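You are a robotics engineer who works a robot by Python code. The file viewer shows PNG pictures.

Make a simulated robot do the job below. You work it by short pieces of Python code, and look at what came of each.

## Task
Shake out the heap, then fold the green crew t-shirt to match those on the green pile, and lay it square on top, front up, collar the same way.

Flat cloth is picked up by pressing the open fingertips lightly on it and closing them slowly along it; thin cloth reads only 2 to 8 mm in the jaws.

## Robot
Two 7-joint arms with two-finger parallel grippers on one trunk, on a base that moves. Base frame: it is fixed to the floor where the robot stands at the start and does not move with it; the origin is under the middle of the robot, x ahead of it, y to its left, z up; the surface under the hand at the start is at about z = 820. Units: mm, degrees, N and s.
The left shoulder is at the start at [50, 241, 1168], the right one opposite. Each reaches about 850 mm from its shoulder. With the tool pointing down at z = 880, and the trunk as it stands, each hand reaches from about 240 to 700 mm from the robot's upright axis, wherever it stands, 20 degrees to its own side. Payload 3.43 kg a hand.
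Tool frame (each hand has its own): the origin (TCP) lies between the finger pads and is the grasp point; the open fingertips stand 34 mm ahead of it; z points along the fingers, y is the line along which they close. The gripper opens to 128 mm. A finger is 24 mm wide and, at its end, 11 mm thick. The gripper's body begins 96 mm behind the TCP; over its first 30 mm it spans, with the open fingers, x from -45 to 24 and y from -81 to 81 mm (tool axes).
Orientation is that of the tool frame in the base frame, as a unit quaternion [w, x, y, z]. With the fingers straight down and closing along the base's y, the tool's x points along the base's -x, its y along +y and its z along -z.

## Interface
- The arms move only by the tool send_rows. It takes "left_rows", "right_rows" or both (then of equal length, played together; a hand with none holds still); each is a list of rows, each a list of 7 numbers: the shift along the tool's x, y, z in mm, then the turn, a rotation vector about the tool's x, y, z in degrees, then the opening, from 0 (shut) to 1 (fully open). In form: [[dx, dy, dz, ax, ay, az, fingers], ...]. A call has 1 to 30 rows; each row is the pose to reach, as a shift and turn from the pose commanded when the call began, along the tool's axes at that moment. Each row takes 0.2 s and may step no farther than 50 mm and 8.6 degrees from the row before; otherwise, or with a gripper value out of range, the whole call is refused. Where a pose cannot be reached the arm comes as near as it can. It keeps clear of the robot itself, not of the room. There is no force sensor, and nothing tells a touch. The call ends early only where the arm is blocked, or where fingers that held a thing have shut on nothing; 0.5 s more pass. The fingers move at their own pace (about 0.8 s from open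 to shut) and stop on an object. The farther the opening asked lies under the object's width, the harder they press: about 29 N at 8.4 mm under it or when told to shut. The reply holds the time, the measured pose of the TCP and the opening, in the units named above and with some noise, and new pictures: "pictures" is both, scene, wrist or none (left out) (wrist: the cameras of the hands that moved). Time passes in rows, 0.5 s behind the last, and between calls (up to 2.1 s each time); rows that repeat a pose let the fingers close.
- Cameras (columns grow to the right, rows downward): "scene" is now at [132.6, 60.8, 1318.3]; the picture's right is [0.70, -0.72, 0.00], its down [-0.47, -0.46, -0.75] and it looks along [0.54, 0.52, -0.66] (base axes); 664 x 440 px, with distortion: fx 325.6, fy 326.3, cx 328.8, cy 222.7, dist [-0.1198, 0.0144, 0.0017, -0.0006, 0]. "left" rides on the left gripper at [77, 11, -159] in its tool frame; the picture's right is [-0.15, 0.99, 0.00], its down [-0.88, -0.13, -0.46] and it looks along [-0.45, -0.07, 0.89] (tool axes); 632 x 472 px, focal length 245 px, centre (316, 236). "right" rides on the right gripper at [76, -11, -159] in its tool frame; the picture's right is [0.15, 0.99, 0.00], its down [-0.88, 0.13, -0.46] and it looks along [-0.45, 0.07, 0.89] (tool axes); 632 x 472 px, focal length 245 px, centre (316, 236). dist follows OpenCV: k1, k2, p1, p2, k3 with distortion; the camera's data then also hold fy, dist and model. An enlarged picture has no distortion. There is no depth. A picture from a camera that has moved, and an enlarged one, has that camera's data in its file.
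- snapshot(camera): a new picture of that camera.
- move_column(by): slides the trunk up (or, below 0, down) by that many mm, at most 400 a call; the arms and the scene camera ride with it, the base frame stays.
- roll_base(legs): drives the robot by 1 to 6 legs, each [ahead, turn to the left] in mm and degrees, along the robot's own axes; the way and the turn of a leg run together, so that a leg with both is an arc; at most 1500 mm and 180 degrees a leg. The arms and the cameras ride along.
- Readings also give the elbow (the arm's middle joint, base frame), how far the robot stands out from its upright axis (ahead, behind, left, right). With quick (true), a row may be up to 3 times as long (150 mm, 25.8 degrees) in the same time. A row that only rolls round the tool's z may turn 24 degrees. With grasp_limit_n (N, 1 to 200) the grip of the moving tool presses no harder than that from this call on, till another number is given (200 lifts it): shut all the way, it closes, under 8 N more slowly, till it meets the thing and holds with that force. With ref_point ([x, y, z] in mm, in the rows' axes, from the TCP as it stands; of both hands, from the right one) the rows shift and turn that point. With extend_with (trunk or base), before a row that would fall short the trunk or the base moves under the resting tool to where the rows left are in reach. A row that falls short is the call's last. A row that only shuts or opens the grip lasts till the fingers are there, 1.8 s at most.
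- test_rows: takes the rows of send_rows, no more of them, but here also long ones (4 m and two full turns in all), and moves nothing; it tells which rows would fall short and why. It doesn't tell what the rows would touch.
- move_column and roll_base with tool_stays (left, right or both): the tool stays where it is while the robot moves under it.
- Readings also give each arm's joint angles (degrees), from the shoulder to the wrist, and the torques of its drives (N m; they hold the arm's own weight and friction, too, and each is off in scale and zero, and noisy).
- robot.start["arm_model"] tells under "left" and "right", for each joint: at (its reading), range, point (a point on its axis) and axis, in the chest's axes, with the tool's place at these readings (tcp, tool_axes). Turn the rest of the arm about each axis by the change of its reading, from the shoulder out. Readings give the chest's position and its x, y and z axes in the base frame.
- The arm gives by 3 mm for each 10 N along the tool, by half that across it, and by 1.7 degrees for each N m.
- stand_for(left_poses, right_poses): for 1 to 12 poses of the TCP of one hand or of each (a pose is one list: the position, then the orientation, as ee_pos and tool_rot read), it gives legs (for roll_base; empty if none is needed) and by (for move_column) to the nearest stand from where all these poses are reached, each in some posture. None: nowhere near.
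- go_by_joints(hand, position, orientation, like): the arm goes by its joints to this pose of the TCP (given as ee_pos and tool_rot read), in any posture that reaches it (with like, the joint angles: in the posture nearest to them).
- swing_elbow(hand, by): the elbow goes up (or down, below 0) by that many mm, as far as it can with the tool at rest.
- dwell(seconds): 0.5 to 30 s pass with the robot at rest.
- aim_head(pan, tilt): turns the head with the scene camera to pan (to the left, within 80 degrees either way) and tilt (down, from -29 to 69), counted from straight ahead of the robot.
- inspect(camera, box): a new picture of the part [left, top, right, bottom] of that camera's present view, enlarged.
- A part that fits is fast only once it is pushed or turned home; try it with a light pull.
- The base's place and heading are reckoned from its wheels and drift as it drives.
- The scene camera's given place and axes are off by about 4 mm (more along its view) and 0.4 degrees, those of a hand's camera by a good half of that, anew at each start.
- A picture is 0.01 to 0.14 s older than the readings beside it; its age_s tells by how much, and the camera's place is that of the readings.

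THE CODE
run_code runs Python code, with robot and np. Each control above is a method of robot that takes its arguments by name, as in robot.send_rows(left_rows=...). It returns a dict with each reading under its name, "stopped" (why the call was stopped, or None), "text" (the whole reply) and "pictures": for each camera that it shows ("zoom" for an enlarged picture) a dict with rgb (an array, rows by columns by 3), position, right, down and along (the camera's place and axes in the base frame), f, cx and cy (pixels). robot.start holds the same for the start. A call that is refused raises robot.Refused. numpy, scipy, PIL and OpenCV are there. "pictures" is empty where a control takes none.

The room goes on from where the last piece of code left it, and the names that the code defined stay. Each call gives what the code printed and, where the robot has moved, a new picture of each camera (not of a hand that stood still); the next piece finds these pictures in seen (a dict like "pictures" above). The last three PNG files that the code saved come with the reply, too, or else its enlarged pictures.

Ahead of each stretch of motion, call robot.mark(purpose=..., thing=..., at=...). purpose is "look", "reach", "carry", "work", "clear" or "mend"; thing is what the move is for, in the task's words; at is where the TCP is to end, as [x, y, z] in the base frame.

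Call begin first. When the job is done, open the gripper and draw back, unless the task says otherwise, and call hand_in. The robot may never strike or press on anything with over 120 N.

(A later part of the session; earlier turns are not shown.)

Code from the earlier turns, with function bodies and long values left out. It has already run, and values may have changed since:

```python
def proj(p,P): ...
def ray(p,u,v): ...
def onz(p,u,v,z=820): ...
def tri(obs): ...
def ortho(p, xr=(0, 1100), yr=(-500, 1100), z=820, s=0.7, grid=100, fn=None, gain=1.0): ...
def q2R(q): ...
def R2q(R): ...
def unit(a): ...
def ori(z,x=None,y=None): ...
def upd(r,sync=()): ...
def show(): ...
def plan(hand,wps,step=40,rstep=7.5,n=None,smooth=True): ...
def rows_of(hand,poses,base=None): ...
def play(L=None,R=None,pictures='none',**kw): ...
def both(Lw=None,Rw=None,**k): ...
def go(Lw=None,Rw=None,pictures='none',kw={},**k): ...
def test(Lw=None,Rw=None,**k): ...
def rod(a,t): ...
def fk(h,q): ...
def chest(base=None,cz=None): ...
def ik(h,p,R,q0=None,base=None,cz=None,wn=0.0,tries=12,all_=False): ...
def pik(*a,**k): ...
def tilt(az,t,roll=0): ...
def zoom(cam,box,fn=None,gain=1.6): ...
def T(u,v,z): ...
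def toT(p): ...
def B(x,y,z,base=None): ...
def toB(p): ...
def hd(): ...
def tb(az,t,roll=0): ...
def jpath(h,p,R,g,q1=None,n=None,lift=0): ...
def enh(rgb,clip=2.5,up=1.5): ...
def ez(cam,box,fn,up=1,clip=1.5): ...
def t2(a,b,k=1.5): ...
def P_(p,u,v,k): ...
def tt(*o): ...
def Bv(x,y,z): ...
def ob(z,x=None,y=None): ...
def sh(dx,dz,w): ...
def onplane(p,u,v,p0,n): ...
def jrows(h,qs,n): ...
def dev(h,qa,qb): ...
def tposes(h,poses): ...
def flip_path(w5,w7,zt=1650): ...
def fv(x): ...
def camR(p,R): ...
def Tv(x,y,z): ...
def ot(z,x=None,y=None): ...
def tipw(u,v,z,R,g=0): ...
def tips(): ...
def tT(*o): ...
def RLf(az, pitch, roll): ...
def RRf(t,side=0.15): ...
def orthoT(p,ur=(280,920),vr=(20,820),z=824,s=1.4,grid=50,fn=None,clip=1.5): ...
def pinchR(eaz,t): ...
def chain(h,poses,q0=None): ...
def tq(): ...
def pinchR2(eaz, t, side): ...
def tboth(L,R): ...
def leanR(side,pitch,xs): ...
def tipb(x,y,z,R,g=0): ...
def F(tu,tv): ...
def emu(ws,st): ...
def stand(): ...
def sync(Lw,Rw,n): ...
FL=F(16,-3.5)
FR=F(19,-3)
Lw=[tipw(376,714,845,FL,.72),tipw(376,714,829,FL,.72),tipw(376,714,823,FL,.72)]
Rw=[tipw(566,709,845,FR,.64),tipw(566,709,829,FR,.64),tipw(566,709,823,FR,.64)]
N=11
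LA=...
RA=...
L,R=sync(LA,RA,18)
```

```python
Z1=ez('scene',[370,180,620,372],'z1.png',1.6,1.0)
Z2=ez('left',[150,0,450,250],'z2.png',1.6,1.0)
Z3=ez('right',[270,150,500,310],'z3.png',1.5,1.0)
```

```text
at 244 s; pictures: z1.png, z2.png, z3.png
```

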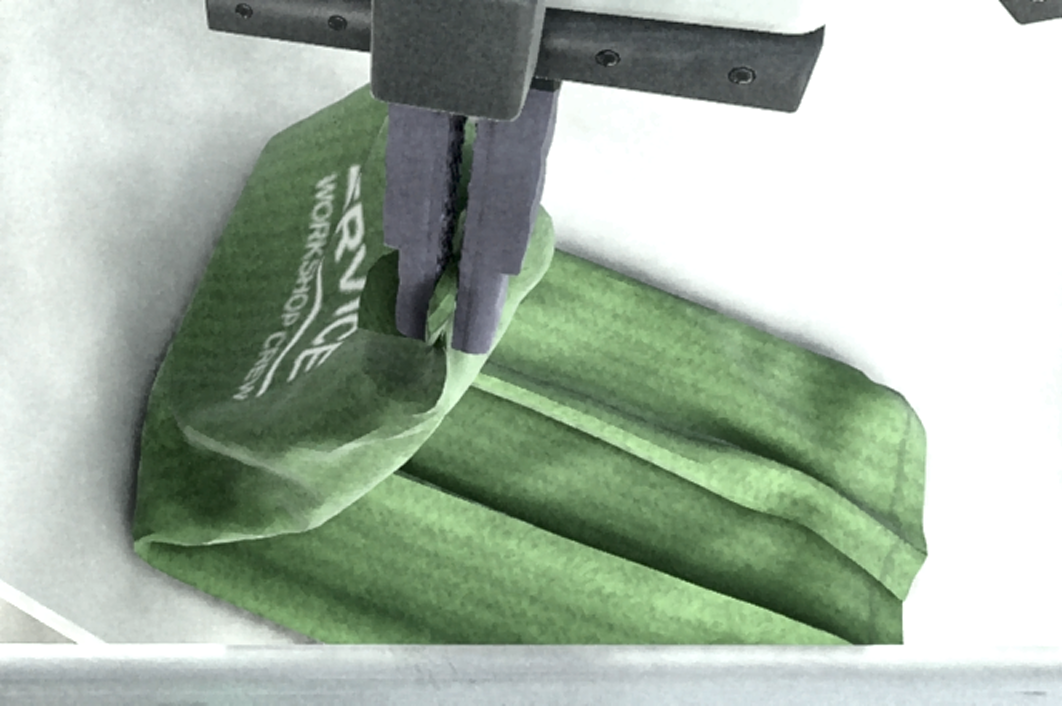

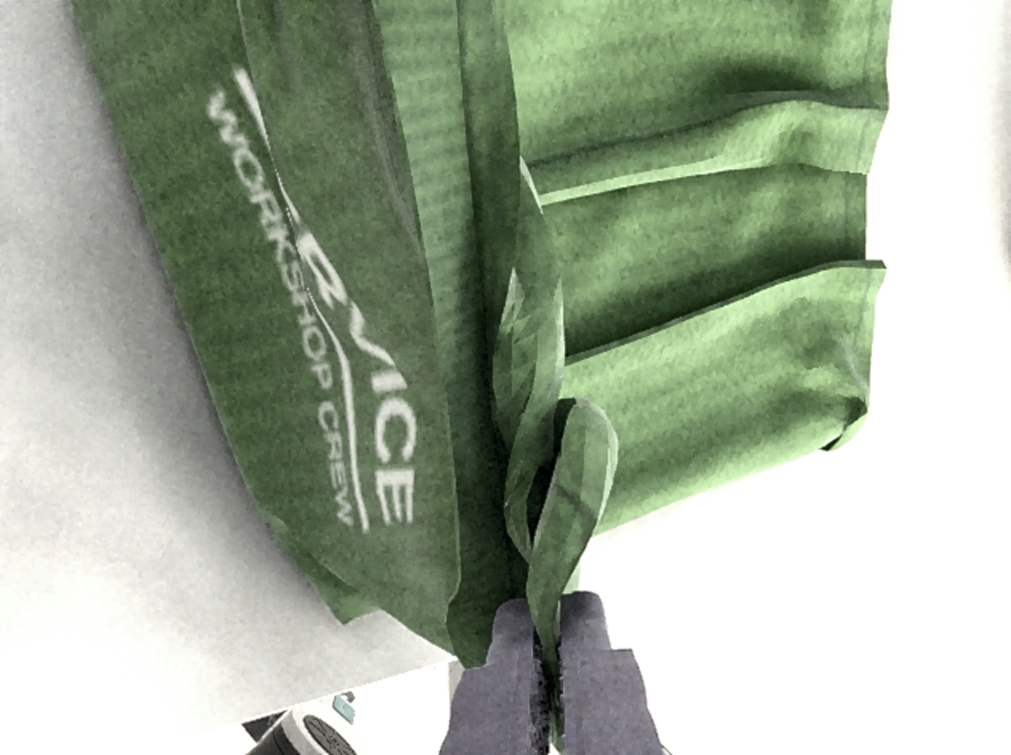

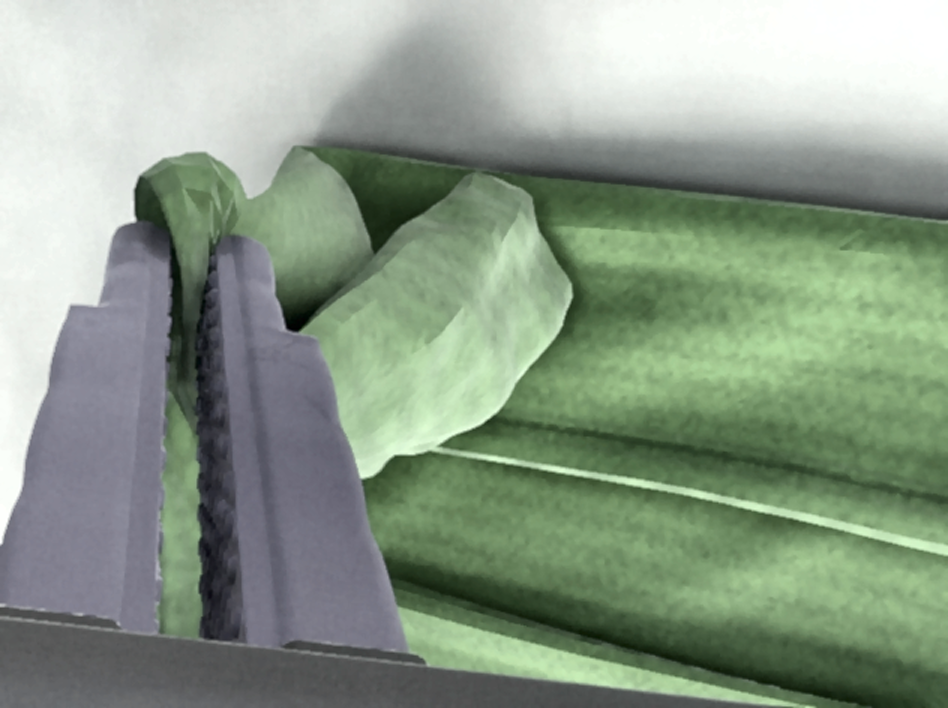

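```python
upd(robot.roll_base(legs=[[0,-53]],tool_stays='both'),('left','right'));show();print(stand(),tips())
Z2=ez('left',[150,0,450,250],'z2.png',1.4,1.0)
```

```text
left [ 301.5  461.2 1076.3] cmd [ 301.5  461.2 1076.3] z [ 0.02 -0.34 -0.94] x [ 0.98  0.18 -0.05] w 5.1 q [ 68.  52. -47. 138. -83.  96. 105.] el [299.0, 810.0, 1162.0]
right [ 482.9  475.3 1073.7] cmd [ 482.9  475.3 1073.7] z [ 0.11  0.52 -0.84] x [0.98 0.09 0.18] w 7.2 q [ 89.  -2. -79.  67. -84.  70.  48.] el [281.0, 113.0, 1224.0]
base [-29.2, 390.4, -11.1] chest [-30.9, 389.0, 1226.0] out [580.0, 280.0, 550.0, 290.0] trav [-397.0, 4.0] head [0.0, 55.9] t 252.3 stopped None
(np.float64(53.3), np.float64(387.8), -23.2) [array([ 389.6,  376.3, 1044.3]), array([ 579.2,  380.2, 1045. ])]
at 253 s; pictures: scene, right, left, z2.png
```

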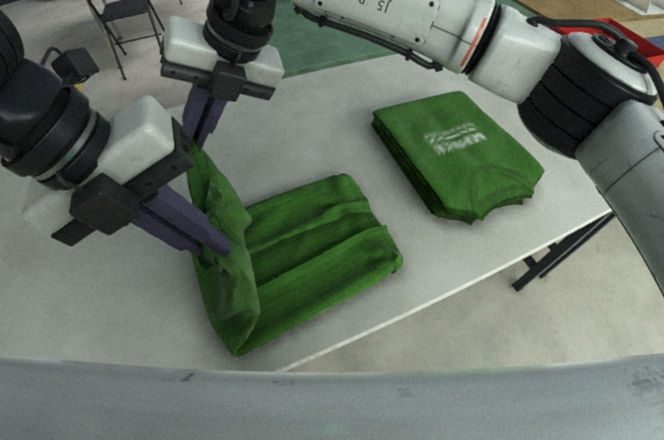

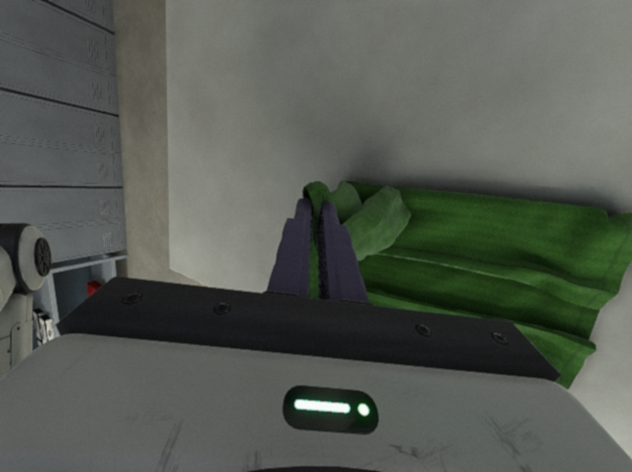

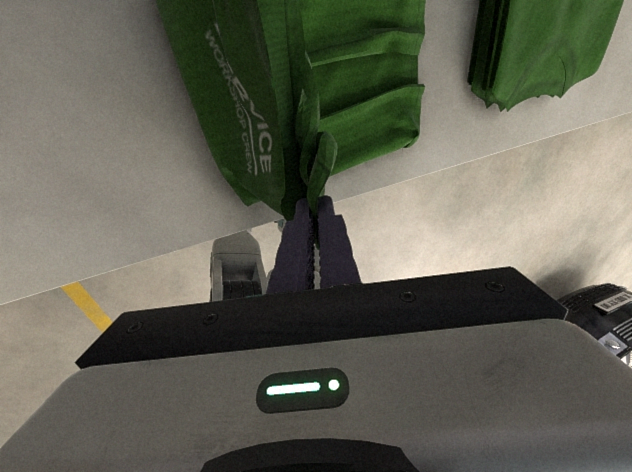

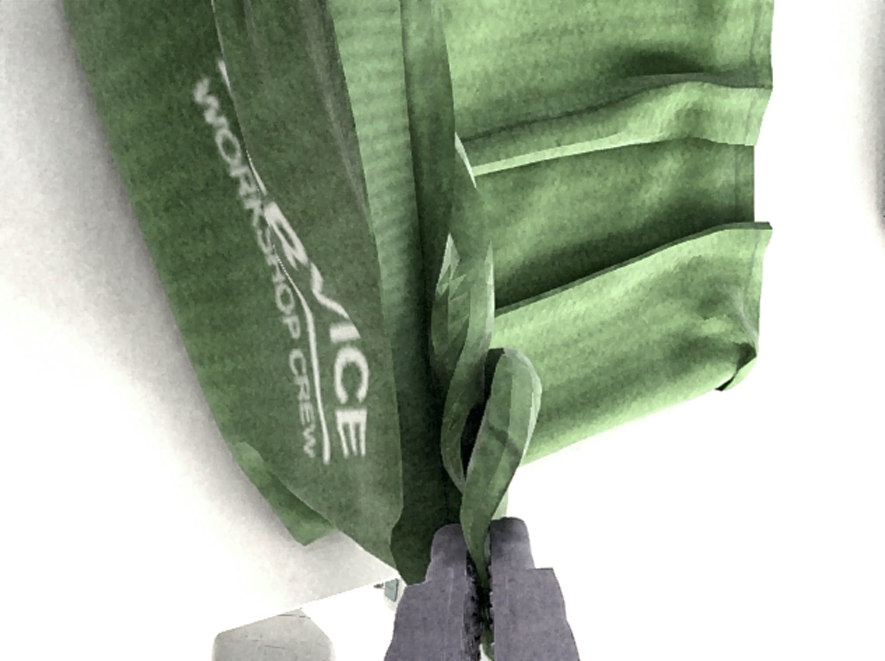

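```python
Zh=zoom('scene',[170,150,430,372]);orthoT(Zh,ur=(310,660),vr=(60,480),z=832,s=2.2,grid=20,fn='o1.png',clip=1.0)
Zp=zoom('scene',[355,75,560,235]);orthoT(Zp,ur=(350,780),vr=(-340,20),z=868,s=2.0,grid=20,fn='o2.png',clip=1.0)
Zq=ez('left',[455,0,632,125],'z3.png',1.4,1.0)
```

```text
at 253 s; pictures: o1.png, o2.png, z3.png
```

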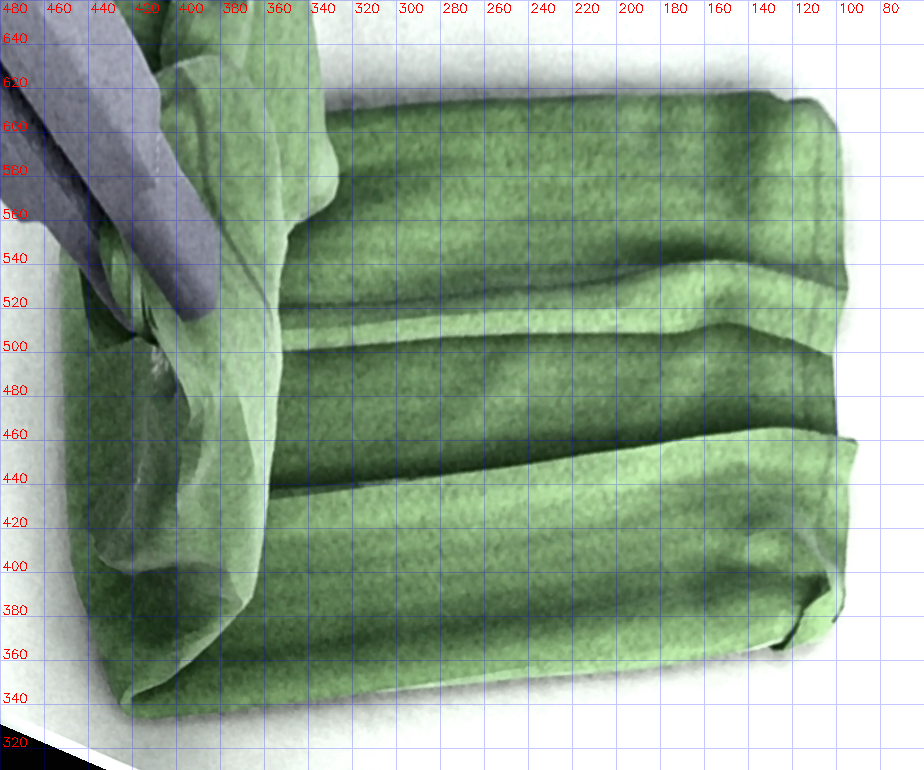

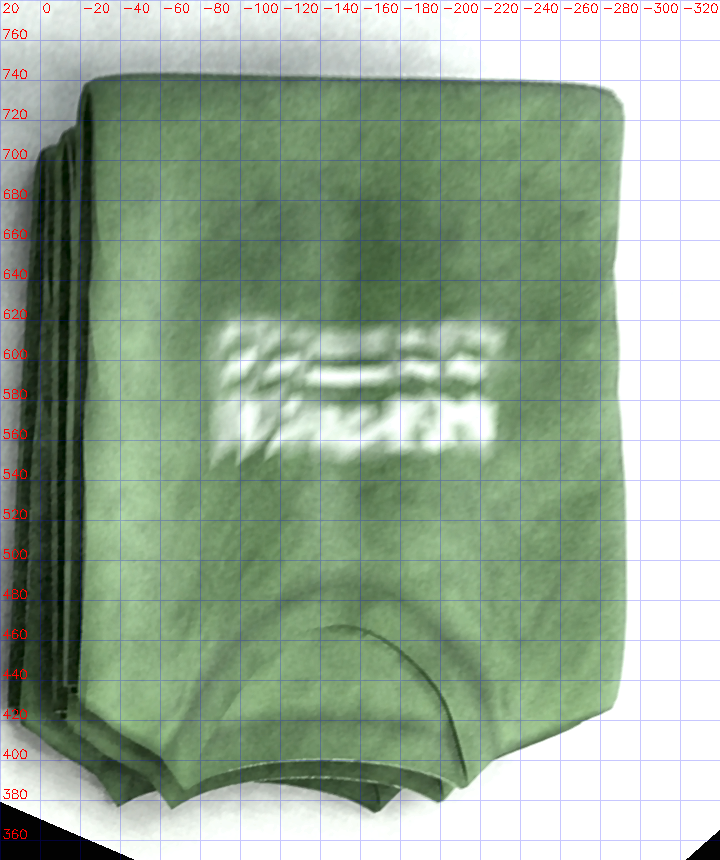

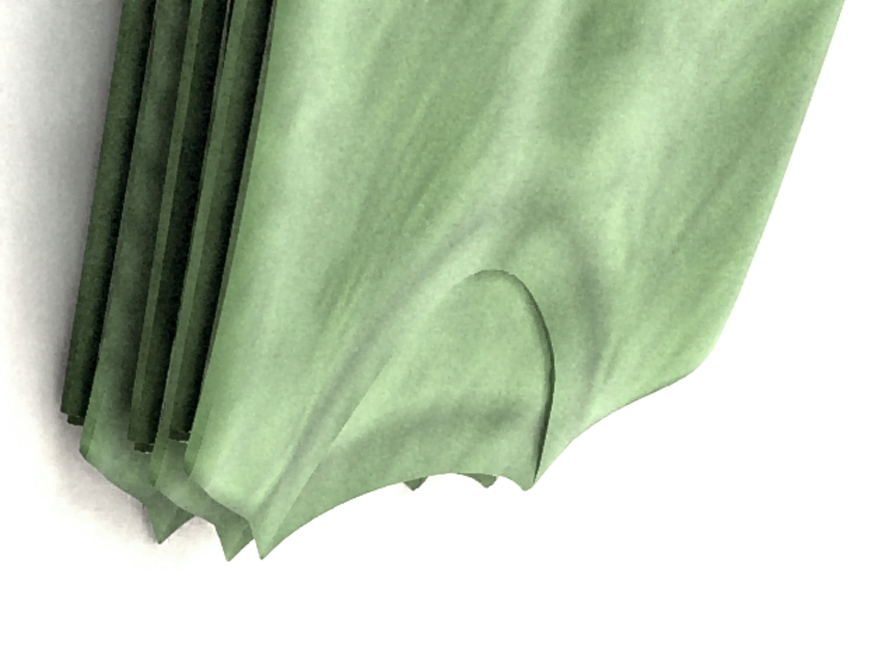

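```python
LB=[tipw(393,285,1020,F(-2,-15)),tipw(397,196,950,F(0,-8)),tipw(401,136,884,F(2,-1)),tipw(402,113,858,F(4,6))]
RB=[tipw(583,293,1020,F(13,32)),tipw(587,207,950,F(14,34)),tipw(591,149,884,F(15,35)),tipw(592,127,858,F(15,36))]
L,R=sync(LB,RB,16)
if tboth(L,R):
    play(L,R);show();print(tips())
    Zh=zoom('scene',[190,130,450,372]);orthoT(Zh,ur=(310,660),vr=(20,440),z=845,s=2.2,grid=20,fn='o1.png',clip=1.0)
    Z2=ez('left',[40,0,440,280],'z2.png',1.5,1.0)
```

```text
every row is in reach
left [367.4 190.6 891.9] cmd [367.8 190.8 891.7] z [ 0.05  0.11 -0.99] x [0.98 0.2  0.07] w 5.1 q [  74.  -15.  -88.   61. -110.   94.   99.] el [322.0, 462.0, 1144.0]
right [547.  228.1 884.2] cmd [547.7 227.6 884.6] z [ 0.13  0.61 -0.78] x [0.98 0.06 0.21] w 7.2 q [ 67.  19. -74.  50. -76.  66.   0.] el [229.0, 9.0, 1115.0]
base [-29.2, 390.4, -11.1] chest [-31.0, 389.0, 1225.9] out [690.0, 280.0, 300.0, 390.0] trav [-397.0, 4.0] head [0.0, 55.9] t 256.4 stopped None
[array([401.6, 112.8, 858.2]), array([591.3, 127.8, 857.7])]
at 257 s; pictures: scene, right, left, o1.png, z2.png
```

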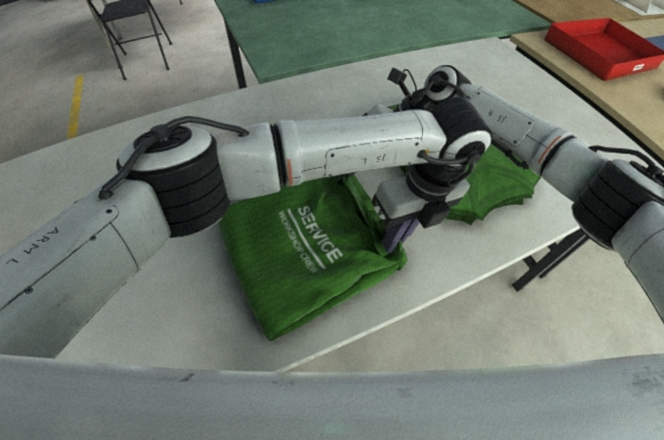

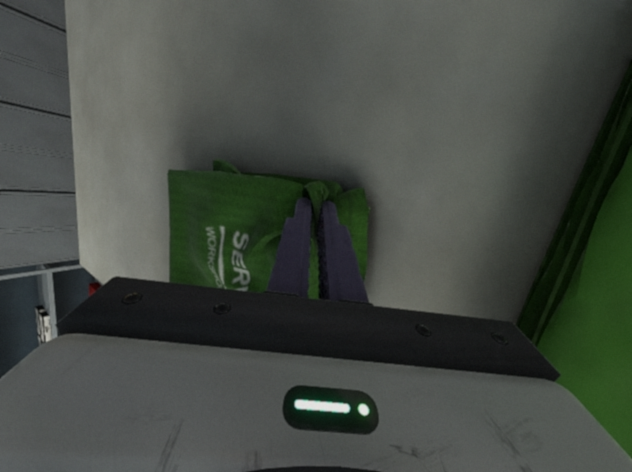

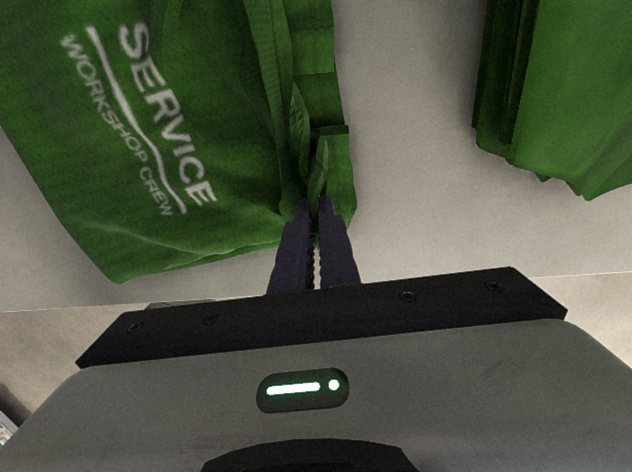

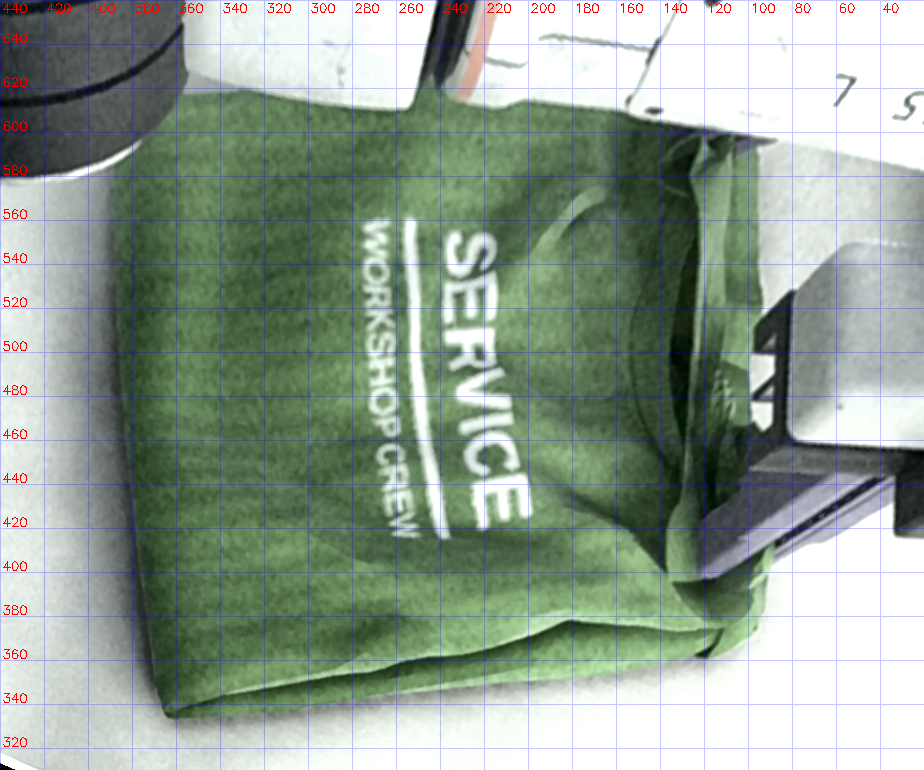

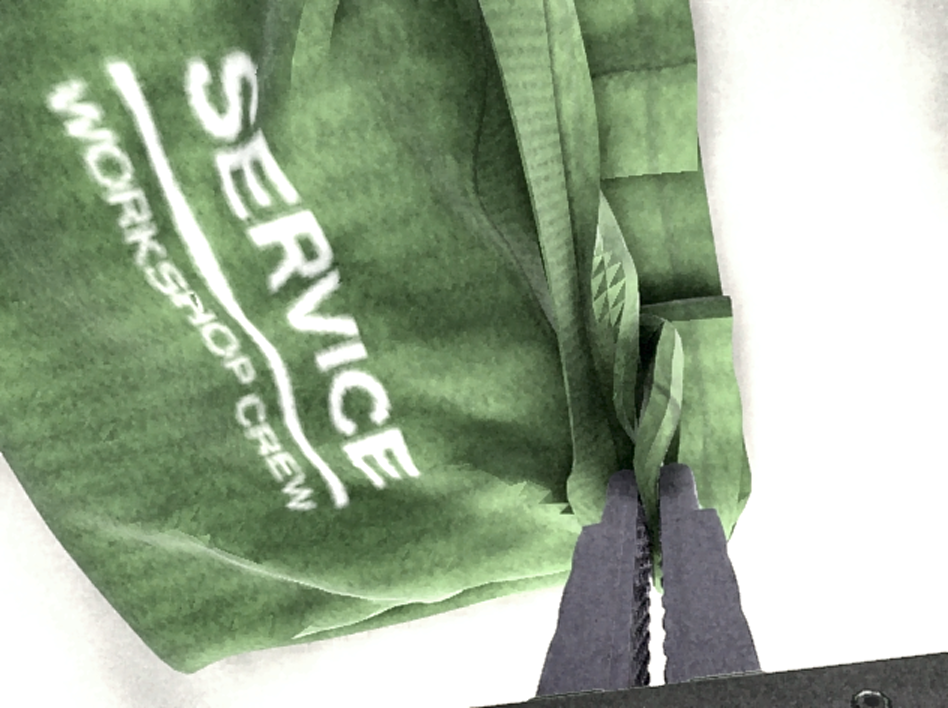

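```python
show(); print(tips())
s=robot.snapshot(camera='scene'); l=robot.snapshot(camera='left'); r_=robot.snapshot(camera='right')
from PIL import Image
ps=s['pictures']['scene']; pl=l['pictures']['left']; pr=r_['pictures']['right']
Image.fromarray(ps['rgb']).resize((1328,880)).save('/tmp/a.png')
Image.fromarray(pl['rgb']).resize((948,708)).save('/tmp/b.png')
Image.fromarray(pr['rgb']).resize((948,708)).save('/tmp/c.png')
```

```text
left [367.4 190.6 891.9] cmd [367.8 190.8 891.7] z [ 0.05  0.11 -0.99] x [0.98 0.2  0.07] w 5.1 q [  74.  -15.  -88.   61. -110.   94.   99.] el [322.0, 462.0, 1144.0]
right [547.  228.1 884.2] cmd [547.7 227.6 884.6] z [ 0.13  0.61 -0.78] x [0.98 0.06 0.21] w 7.2 q [ 67.  19. -74.  50. -76.  66.   0.] el [229.0, 9.0, 1115.0]
base [-29.2, 390.4, -11.1] chest [-31.0, 389.0, 1225.9] out [690.0, 280.0, 300.0, 390.0] trav [-397.0, 4.0] head [0.0, 55.9] t 256.4 stopped None
[array([401.6, 112.8, 858.2]), array([591.3, 127.8, 857.7])]
at 260 s; pictures: a.png, b.png, c.png
```

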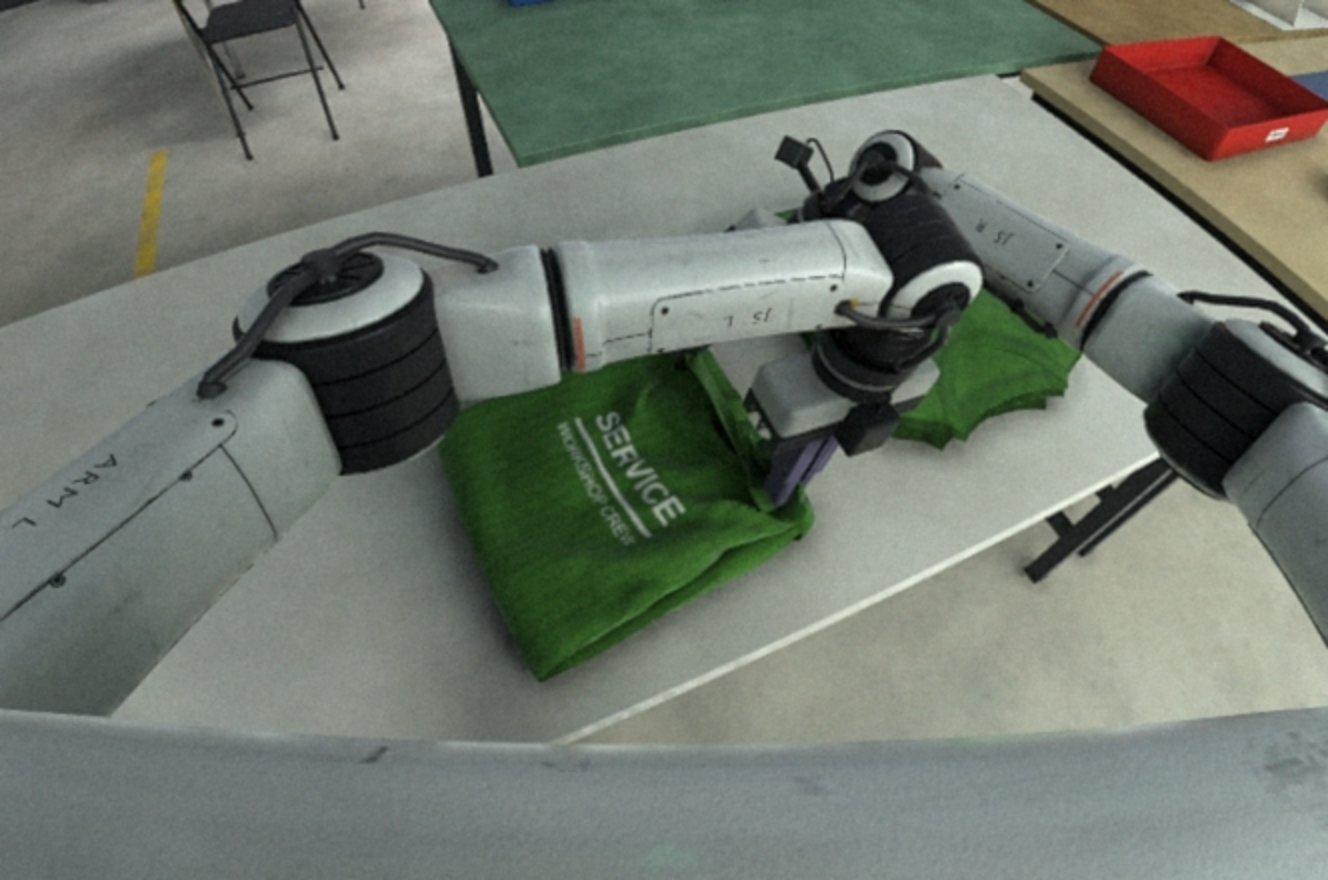

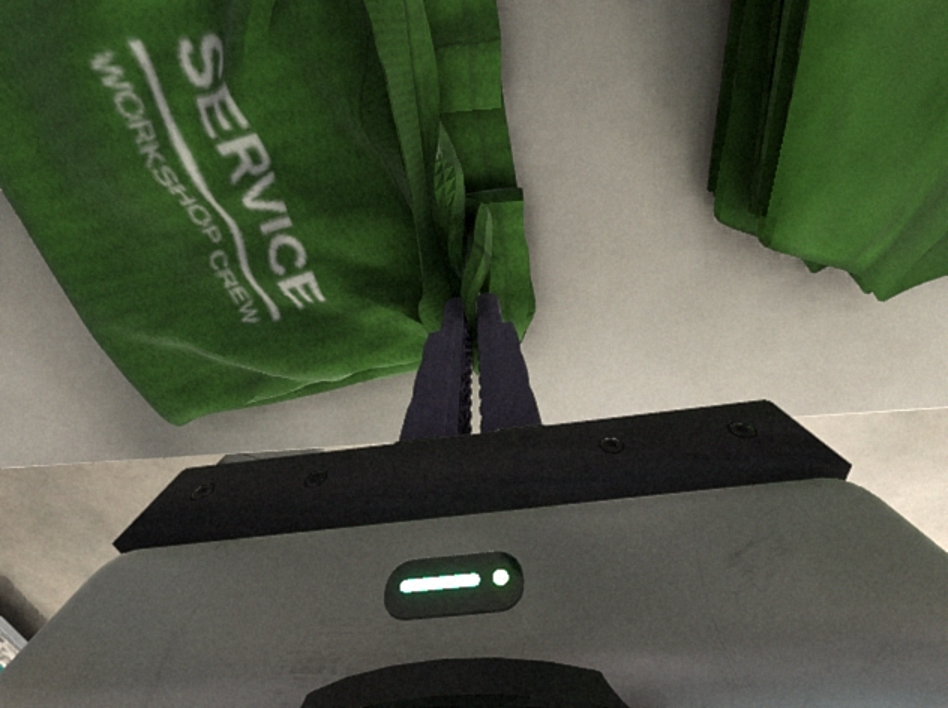

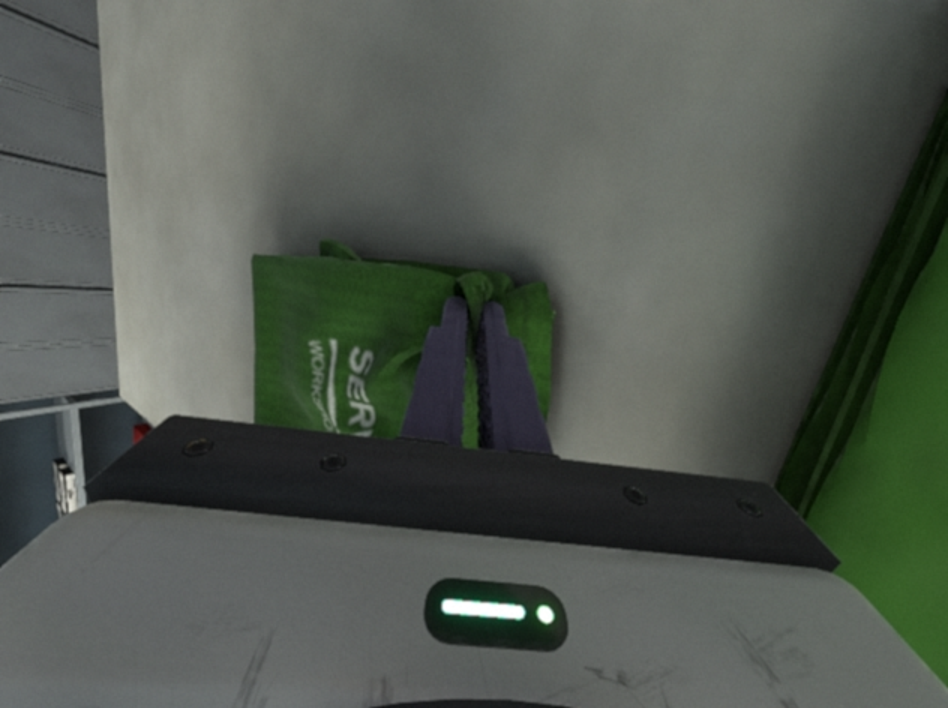

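```python
z1=ez('scene',(300,130,450,290),'/tmp/a.png')
z2=ez('left',(220,0,400,260),'/tmp/b.png')
z3=ez('right',(190,130,400,300),'/tmp/c.png')
print(type(z1))
import inspect as _i
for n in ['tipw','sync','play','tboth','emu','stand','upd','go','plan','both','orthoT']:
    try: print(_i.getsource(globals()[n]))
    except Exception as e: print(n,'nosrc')
```

```text
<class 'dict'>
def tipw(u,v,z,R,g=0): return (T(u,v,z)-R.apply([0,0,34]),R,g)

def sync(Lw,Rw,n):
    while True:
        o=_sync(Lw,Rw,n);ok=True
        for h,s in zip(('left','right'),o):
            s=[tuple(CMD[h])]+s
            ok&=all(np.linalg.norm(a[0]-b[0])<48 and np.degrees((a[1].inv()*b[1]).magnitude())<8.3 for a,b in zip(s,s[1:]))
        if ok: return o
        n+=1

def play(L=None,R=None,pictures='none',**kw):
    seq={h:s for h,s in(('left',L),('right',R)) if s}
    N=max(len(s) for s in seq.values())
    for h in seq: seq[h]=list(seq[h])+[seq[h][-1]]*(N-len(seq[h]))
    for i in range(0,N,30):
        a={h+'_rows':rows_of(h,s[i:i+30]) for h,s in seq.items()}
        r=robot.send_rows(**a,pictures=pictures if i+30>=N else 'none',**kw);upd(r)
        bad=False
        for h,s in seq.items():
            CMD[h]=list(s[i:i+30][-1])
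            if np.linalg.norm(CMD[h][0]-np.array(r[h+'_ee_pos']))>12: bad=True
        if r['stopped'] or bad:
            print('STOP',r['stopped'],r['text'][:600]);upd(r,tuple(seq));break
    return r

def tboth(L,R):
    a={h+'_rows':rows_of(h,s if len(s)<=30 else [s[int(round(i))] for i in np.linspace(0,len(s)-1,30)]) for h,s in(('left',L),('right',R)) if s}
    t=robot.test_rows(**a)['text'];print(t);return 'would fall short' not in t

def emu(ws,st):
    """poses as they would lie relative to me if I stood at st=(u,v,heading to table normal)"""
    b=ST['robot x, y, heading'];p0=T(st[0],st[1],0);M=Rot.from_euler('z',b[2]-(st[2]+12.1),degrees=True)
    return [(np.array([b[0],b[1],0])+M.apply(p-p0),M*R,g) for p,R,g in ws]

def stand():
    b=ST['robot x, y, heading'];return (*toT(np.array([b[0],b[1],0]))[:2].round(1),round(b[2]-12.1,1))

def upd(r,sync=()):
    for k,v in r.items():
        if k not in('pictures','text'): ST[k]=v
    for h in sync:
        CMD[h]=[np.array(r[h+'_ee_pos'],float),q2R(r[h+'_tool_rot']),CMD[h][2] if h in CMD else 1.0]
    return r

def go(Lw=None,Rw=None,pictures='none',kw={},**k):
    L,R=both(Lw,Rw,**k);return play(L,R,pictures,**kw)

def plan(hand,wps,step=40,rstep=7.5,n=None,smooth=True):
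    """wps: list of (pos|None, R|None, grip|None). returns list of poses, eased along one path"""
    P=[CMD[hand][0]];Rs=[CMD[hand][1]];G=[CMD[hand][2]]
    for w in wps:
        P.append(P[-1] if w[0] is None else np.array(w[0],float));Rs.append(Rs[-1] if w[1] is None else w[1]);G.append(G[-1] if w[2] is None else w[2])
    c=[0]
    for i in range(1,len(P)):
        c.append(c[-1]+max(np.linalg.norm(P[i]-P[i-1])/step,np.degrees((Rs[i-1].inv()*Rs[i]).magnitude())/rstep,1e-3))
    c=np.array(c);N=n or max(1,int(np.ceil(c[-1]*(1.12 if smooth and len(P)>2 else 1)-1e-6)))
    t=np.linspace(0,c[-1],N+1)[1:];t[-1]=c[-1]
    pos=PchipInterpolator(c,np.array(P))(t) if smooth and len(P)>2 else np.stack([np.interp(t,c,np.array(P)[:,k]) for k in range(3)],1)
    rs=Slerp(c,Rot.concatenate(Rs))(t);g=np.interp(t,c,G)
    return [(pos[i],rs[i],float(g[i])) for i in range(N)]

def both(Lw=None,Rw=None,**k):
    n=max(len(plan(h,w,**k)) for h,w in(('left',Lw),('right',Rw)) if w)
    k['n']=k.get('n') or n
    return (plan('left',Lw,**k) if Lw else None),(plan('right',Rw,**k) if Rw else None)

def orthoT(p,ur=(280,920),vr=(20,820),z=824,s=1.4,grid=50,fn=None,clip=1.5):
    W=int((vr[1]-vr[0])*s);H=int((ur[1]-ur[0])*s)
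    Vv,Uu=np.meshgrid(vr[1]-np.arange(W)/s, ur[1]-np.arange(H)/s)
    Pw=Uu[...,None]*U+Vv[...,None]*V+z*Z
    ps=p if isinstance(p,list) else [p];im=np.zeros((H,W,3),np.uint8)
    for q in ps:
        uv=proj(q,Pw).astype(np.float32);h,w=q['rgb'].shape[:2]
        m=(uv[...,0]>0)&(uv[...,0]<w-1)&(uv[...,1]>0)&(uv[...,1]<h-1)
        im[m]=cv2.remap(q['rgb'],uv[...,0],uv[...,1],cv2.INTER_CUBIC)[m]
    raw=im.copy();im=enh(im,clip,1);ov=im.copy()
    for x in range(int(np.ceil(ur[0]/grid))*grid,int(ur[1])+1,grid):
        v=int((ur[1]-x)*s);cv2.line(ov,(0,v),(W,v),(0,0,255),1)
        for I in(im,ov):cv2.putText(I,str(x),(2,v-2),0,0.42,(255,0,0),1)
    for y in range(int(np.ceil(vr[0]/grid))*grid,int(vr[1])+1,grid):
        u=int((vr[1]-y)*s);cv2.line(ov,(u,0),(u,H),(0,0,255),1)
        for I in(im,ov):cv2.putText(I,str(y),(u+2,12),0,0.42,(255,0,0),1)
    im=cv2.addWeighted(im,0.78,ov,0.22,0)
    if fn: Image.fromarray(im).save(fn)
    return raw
at 263 s; pictures: a.png, b.png, c.png
```

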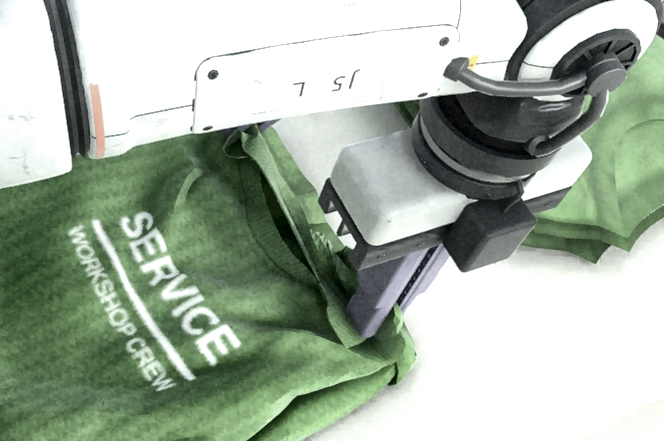

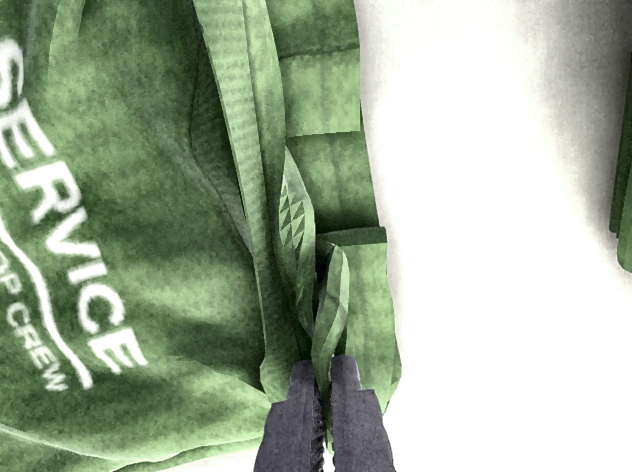

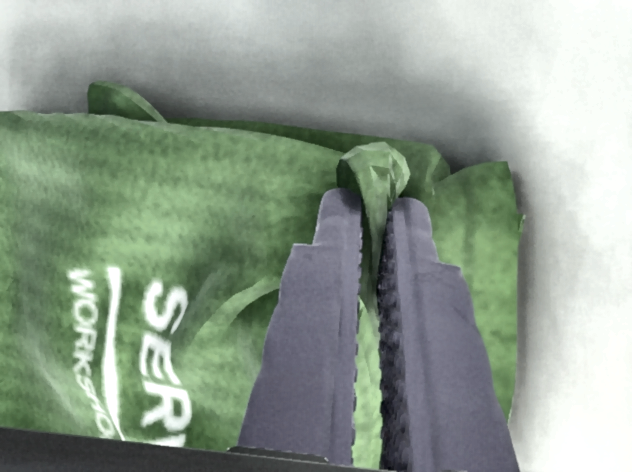

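```python
Lw=[tipw(402,104,850,F(4,1),0.17),tipw(402,80,844,F(4,-8),0.2),tipw(402,52,838,F(4,-17),0.2),tipw(402,32,846,F(4,-24),0.2),tipw(400,36,900,F(4,-24),0.2)]
Rw=[tipw(591,118,853,F(15,31),0.18),tipw(591,92,847,F(15,24),0.2),tipw(591,60,840,F(15,16),0.2),tipw(591,38,848,F(15,10),0.2),tipw(591,38,905,F(15,8),0.2)]
L,R=sync(Lw,Rw,14);print(len(L));tboth(L,R)
```

```text
14
every row is in reach
at 263 s; pictures: scene
```

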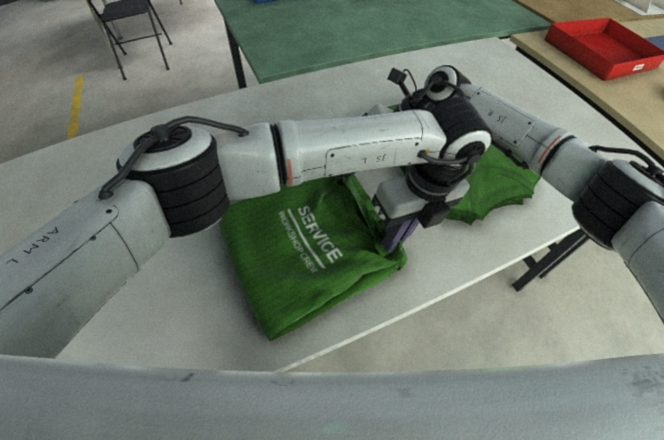

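```python
robot.mark(purpose='work',thing='fold the green crew t-shirt: lay the shoulders down',at=list(Lw[0][0].round()))
L,R=sync([Lw[0]],[Rw[0]],3)
L=[(p,r,g) for (p,r,_),g in zip(L,[0,0.17,0.17])];R=[(p,r,g) for (p,r,_),g in zip(R,[0,0.18,0.18])]
r=play(L,R);show();print(tips())
z1=ez('scene',(300,130,450,290),'/tmp/a.png')
z2=ez('left',(200,0,420,260),'/tmp/b.png')
z3=ez('right',(190,130,400,300),'/tmp/c.png')
```

```text
left [369.4 184.8 884.7] cmd [369.1 184.9 883.9] z [ 0.06  0.03 -1.  ] x [0.98 0.21 0.07] w 22.1 q [  72.  -12.  -88.   65. -112.   90.  101.] el [328.0, 477.0, 1136.0]
right [548.1 220.3 880.8] cmd [548.1 220.9 881.2] z [ 0.14  0.54 -0.83] x [0.97 0.07 0.22] w 23.1 q [ 69.  19. -76.  52. -79.  64.   4.] el [230.0, 5.0, 1121.0]
base [-29.2, 390.4, -11.1] chest [-31.0, 388.8, 1225.9] out [690.0, 280.0, 300.0, 390.0] trav [-397.0, 4.0] head [0.0, 55.9] t 263.8 stopped None
[array([402.2, 103.8, 850.8]), array([590.8, 117.6, 852.7])]
at 264 s; pictures: scene, right, left, a.png, b.png, c.png
```

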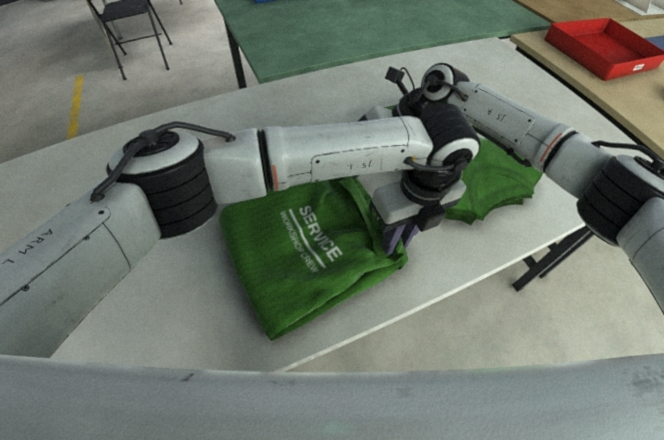

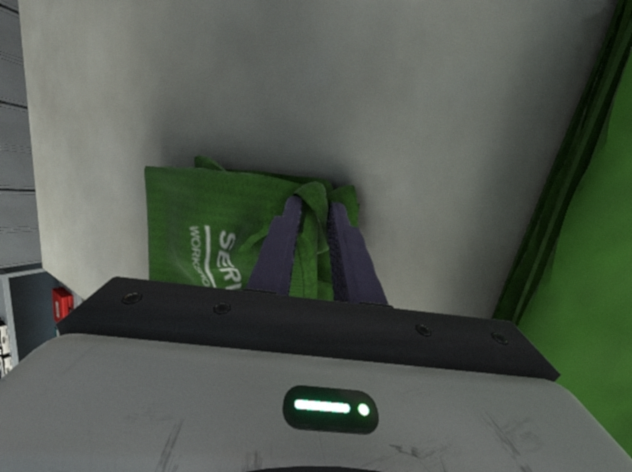

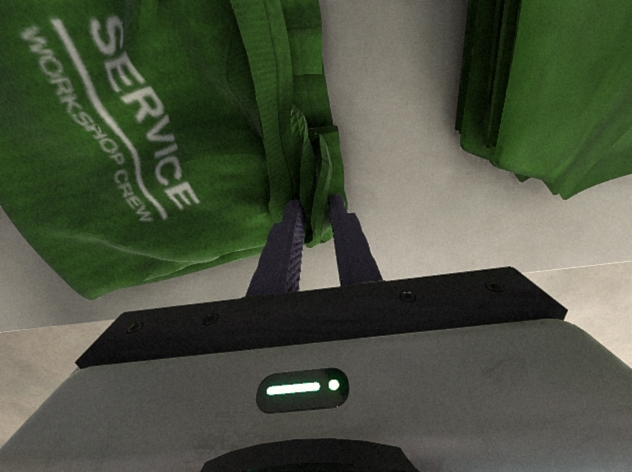

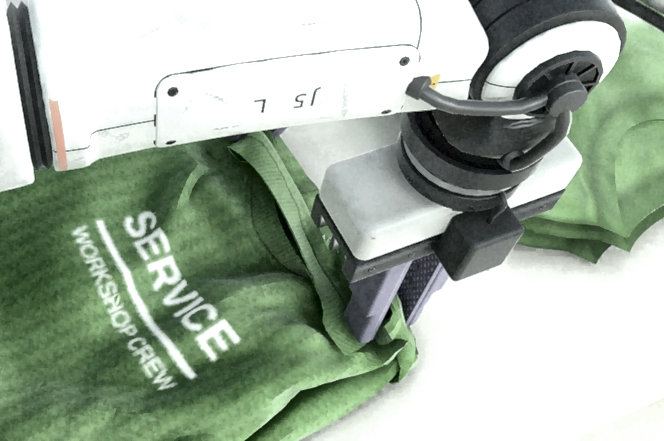

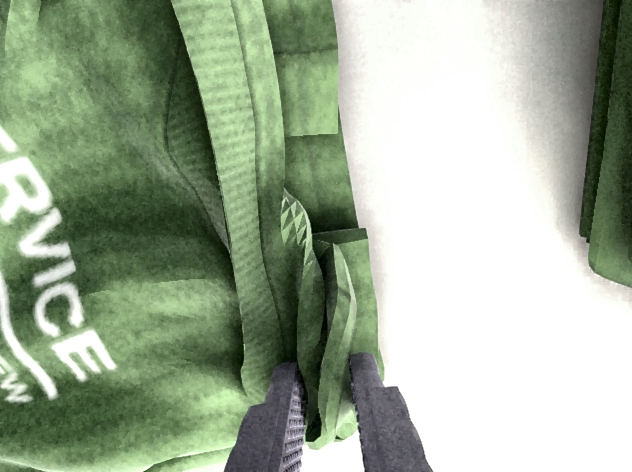

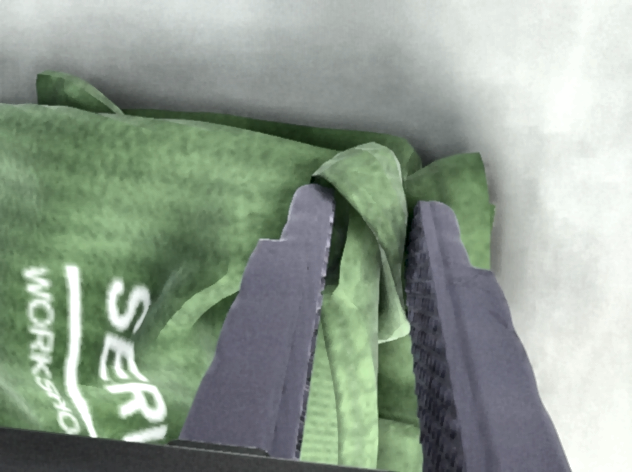

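```python
Lw=[tipw(402,80,843,F(4,-7),0.2),tipw(402,55,837,F(4,-15),0.2),tipw(402,34,838,F(4,-22),0.2),tipw(400,28,865,F(4,-24),0.2),tipw(398,40,915,F(4,-20),0.2)]
Rw=[tipw(591,94,847,F(14,18),0.2),tipw(591,64,838,F(13,4),0.2),tipw(591,38,837,F(12,-6),0.2),tipw(591,30,865,F(12,-8),0.2),tipw(591,36,915,F(12,-4),0.2)]
L,R=sync(Lw,Rw,14);print(len(L))
if tboth(L,R):
    robot.mark(purpose='work',thing='fold the green crew t-shirt: stroke the shoulders flat',at=list(Lw[-1][0].round()))
    r=play(L,R);show();print(tips())
    z1=ez('scene',(200,130,450,340),'/tmp/a.png')
    z2=ez('left',(60,0,460,300),'/tmp/b.png')
    z3=ez('right',(60,60,460,360),'/tmp/c.png')
```

```text
14
every row is in reach
left [376.6 133.3 947.2] cmd [376.  133.4 946.9] z [ 0.14 -0.32 -0.94] x [0.97 0.23 0.07] w 25.1 q [  74.   -6.  -82.   79. -117.   78.  107.] el [344.0, 508.0, 1143.0]
right [562.6 159.5 947.7] cmd [562.9 159.9 948.2] z [ 0.22 -0.02 -0.98] x [0.95 0.22 0.21] w 26.1 q [  86.   17.  -92.   63. -101.   76.   23.] el [252.0, 12.0, 1202.0]
base [-29.2, 390.4, -11.1] chest [-30.9, 388.8, 1225.9] out [680.0, 280.0, 300.0, 380.0] trav [-397.0, 4.0] head [0.0, 55.9] t 268.3 stopped None
[array([398.6,  39.9, 915.3]), array([590.7,  35.7, 914.5])]
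at 268 s; pictures: scene, right, left, a.png, b.png, c.png
```

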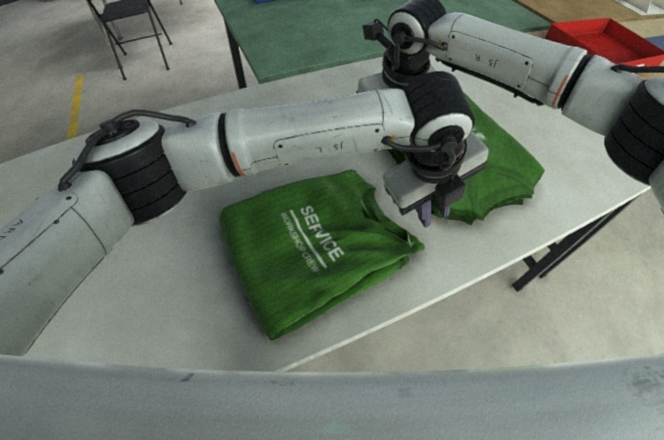

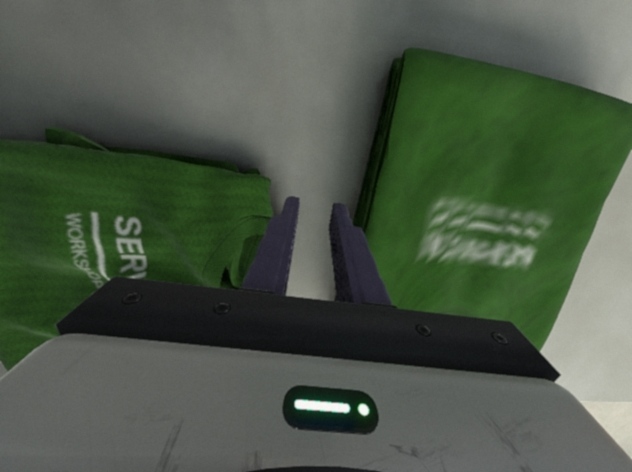

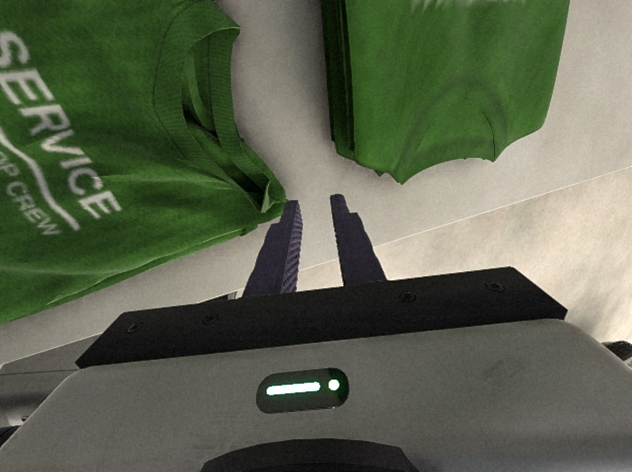

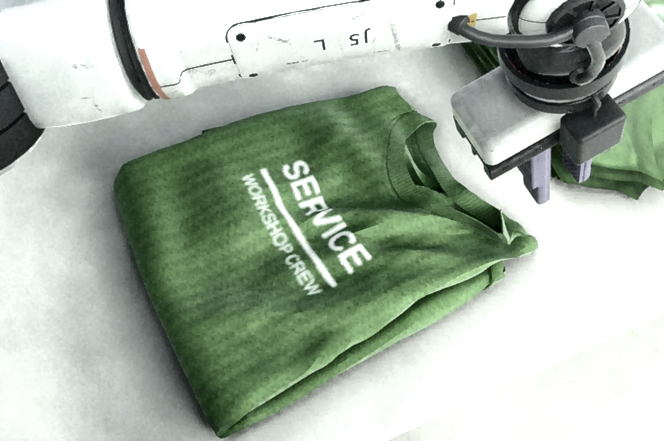

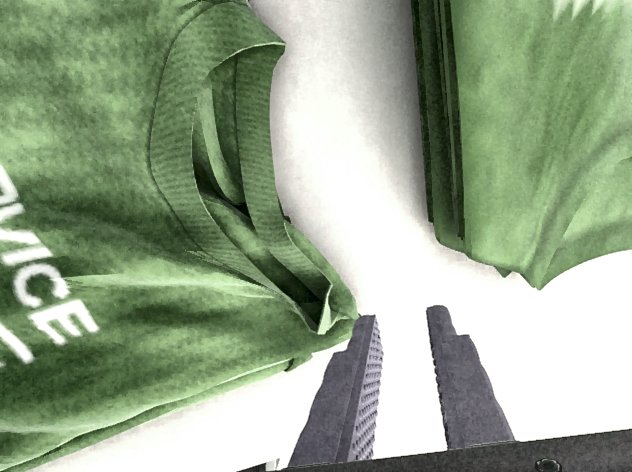

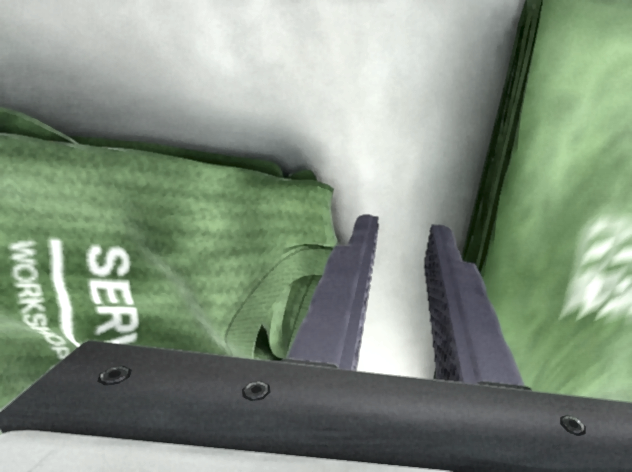

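```python
zs=zoom('scene',(200,130,450,350))
zl=robot.snapshot(camera='left')['pictures']['left']; zr=robot.snapshot(camera='right')['pictures']['right']
print(type(zs), zs.keys() if isinstance(zs,dict) else '')
_=orthoT(zs,(290,700),(-20,440),z=834,s=2.2,fn='/tmp/a.png')
_=orthoT(zl,(290,800),(-330,440),z=834,s=1.6,fn='/tmp/b.png')
_=orthoT(zr,(290,800),(-330,440),z=834,s=1.6,fn='/tmp/c.png')
```

```text
<class 'dict'> dict_keys(['position', 'right', 'down', 'along', 'f', 'cx', 'cy', 'age_s', 'rgb'])
at 268 s; pictures: a.png, b.png, c.png
```

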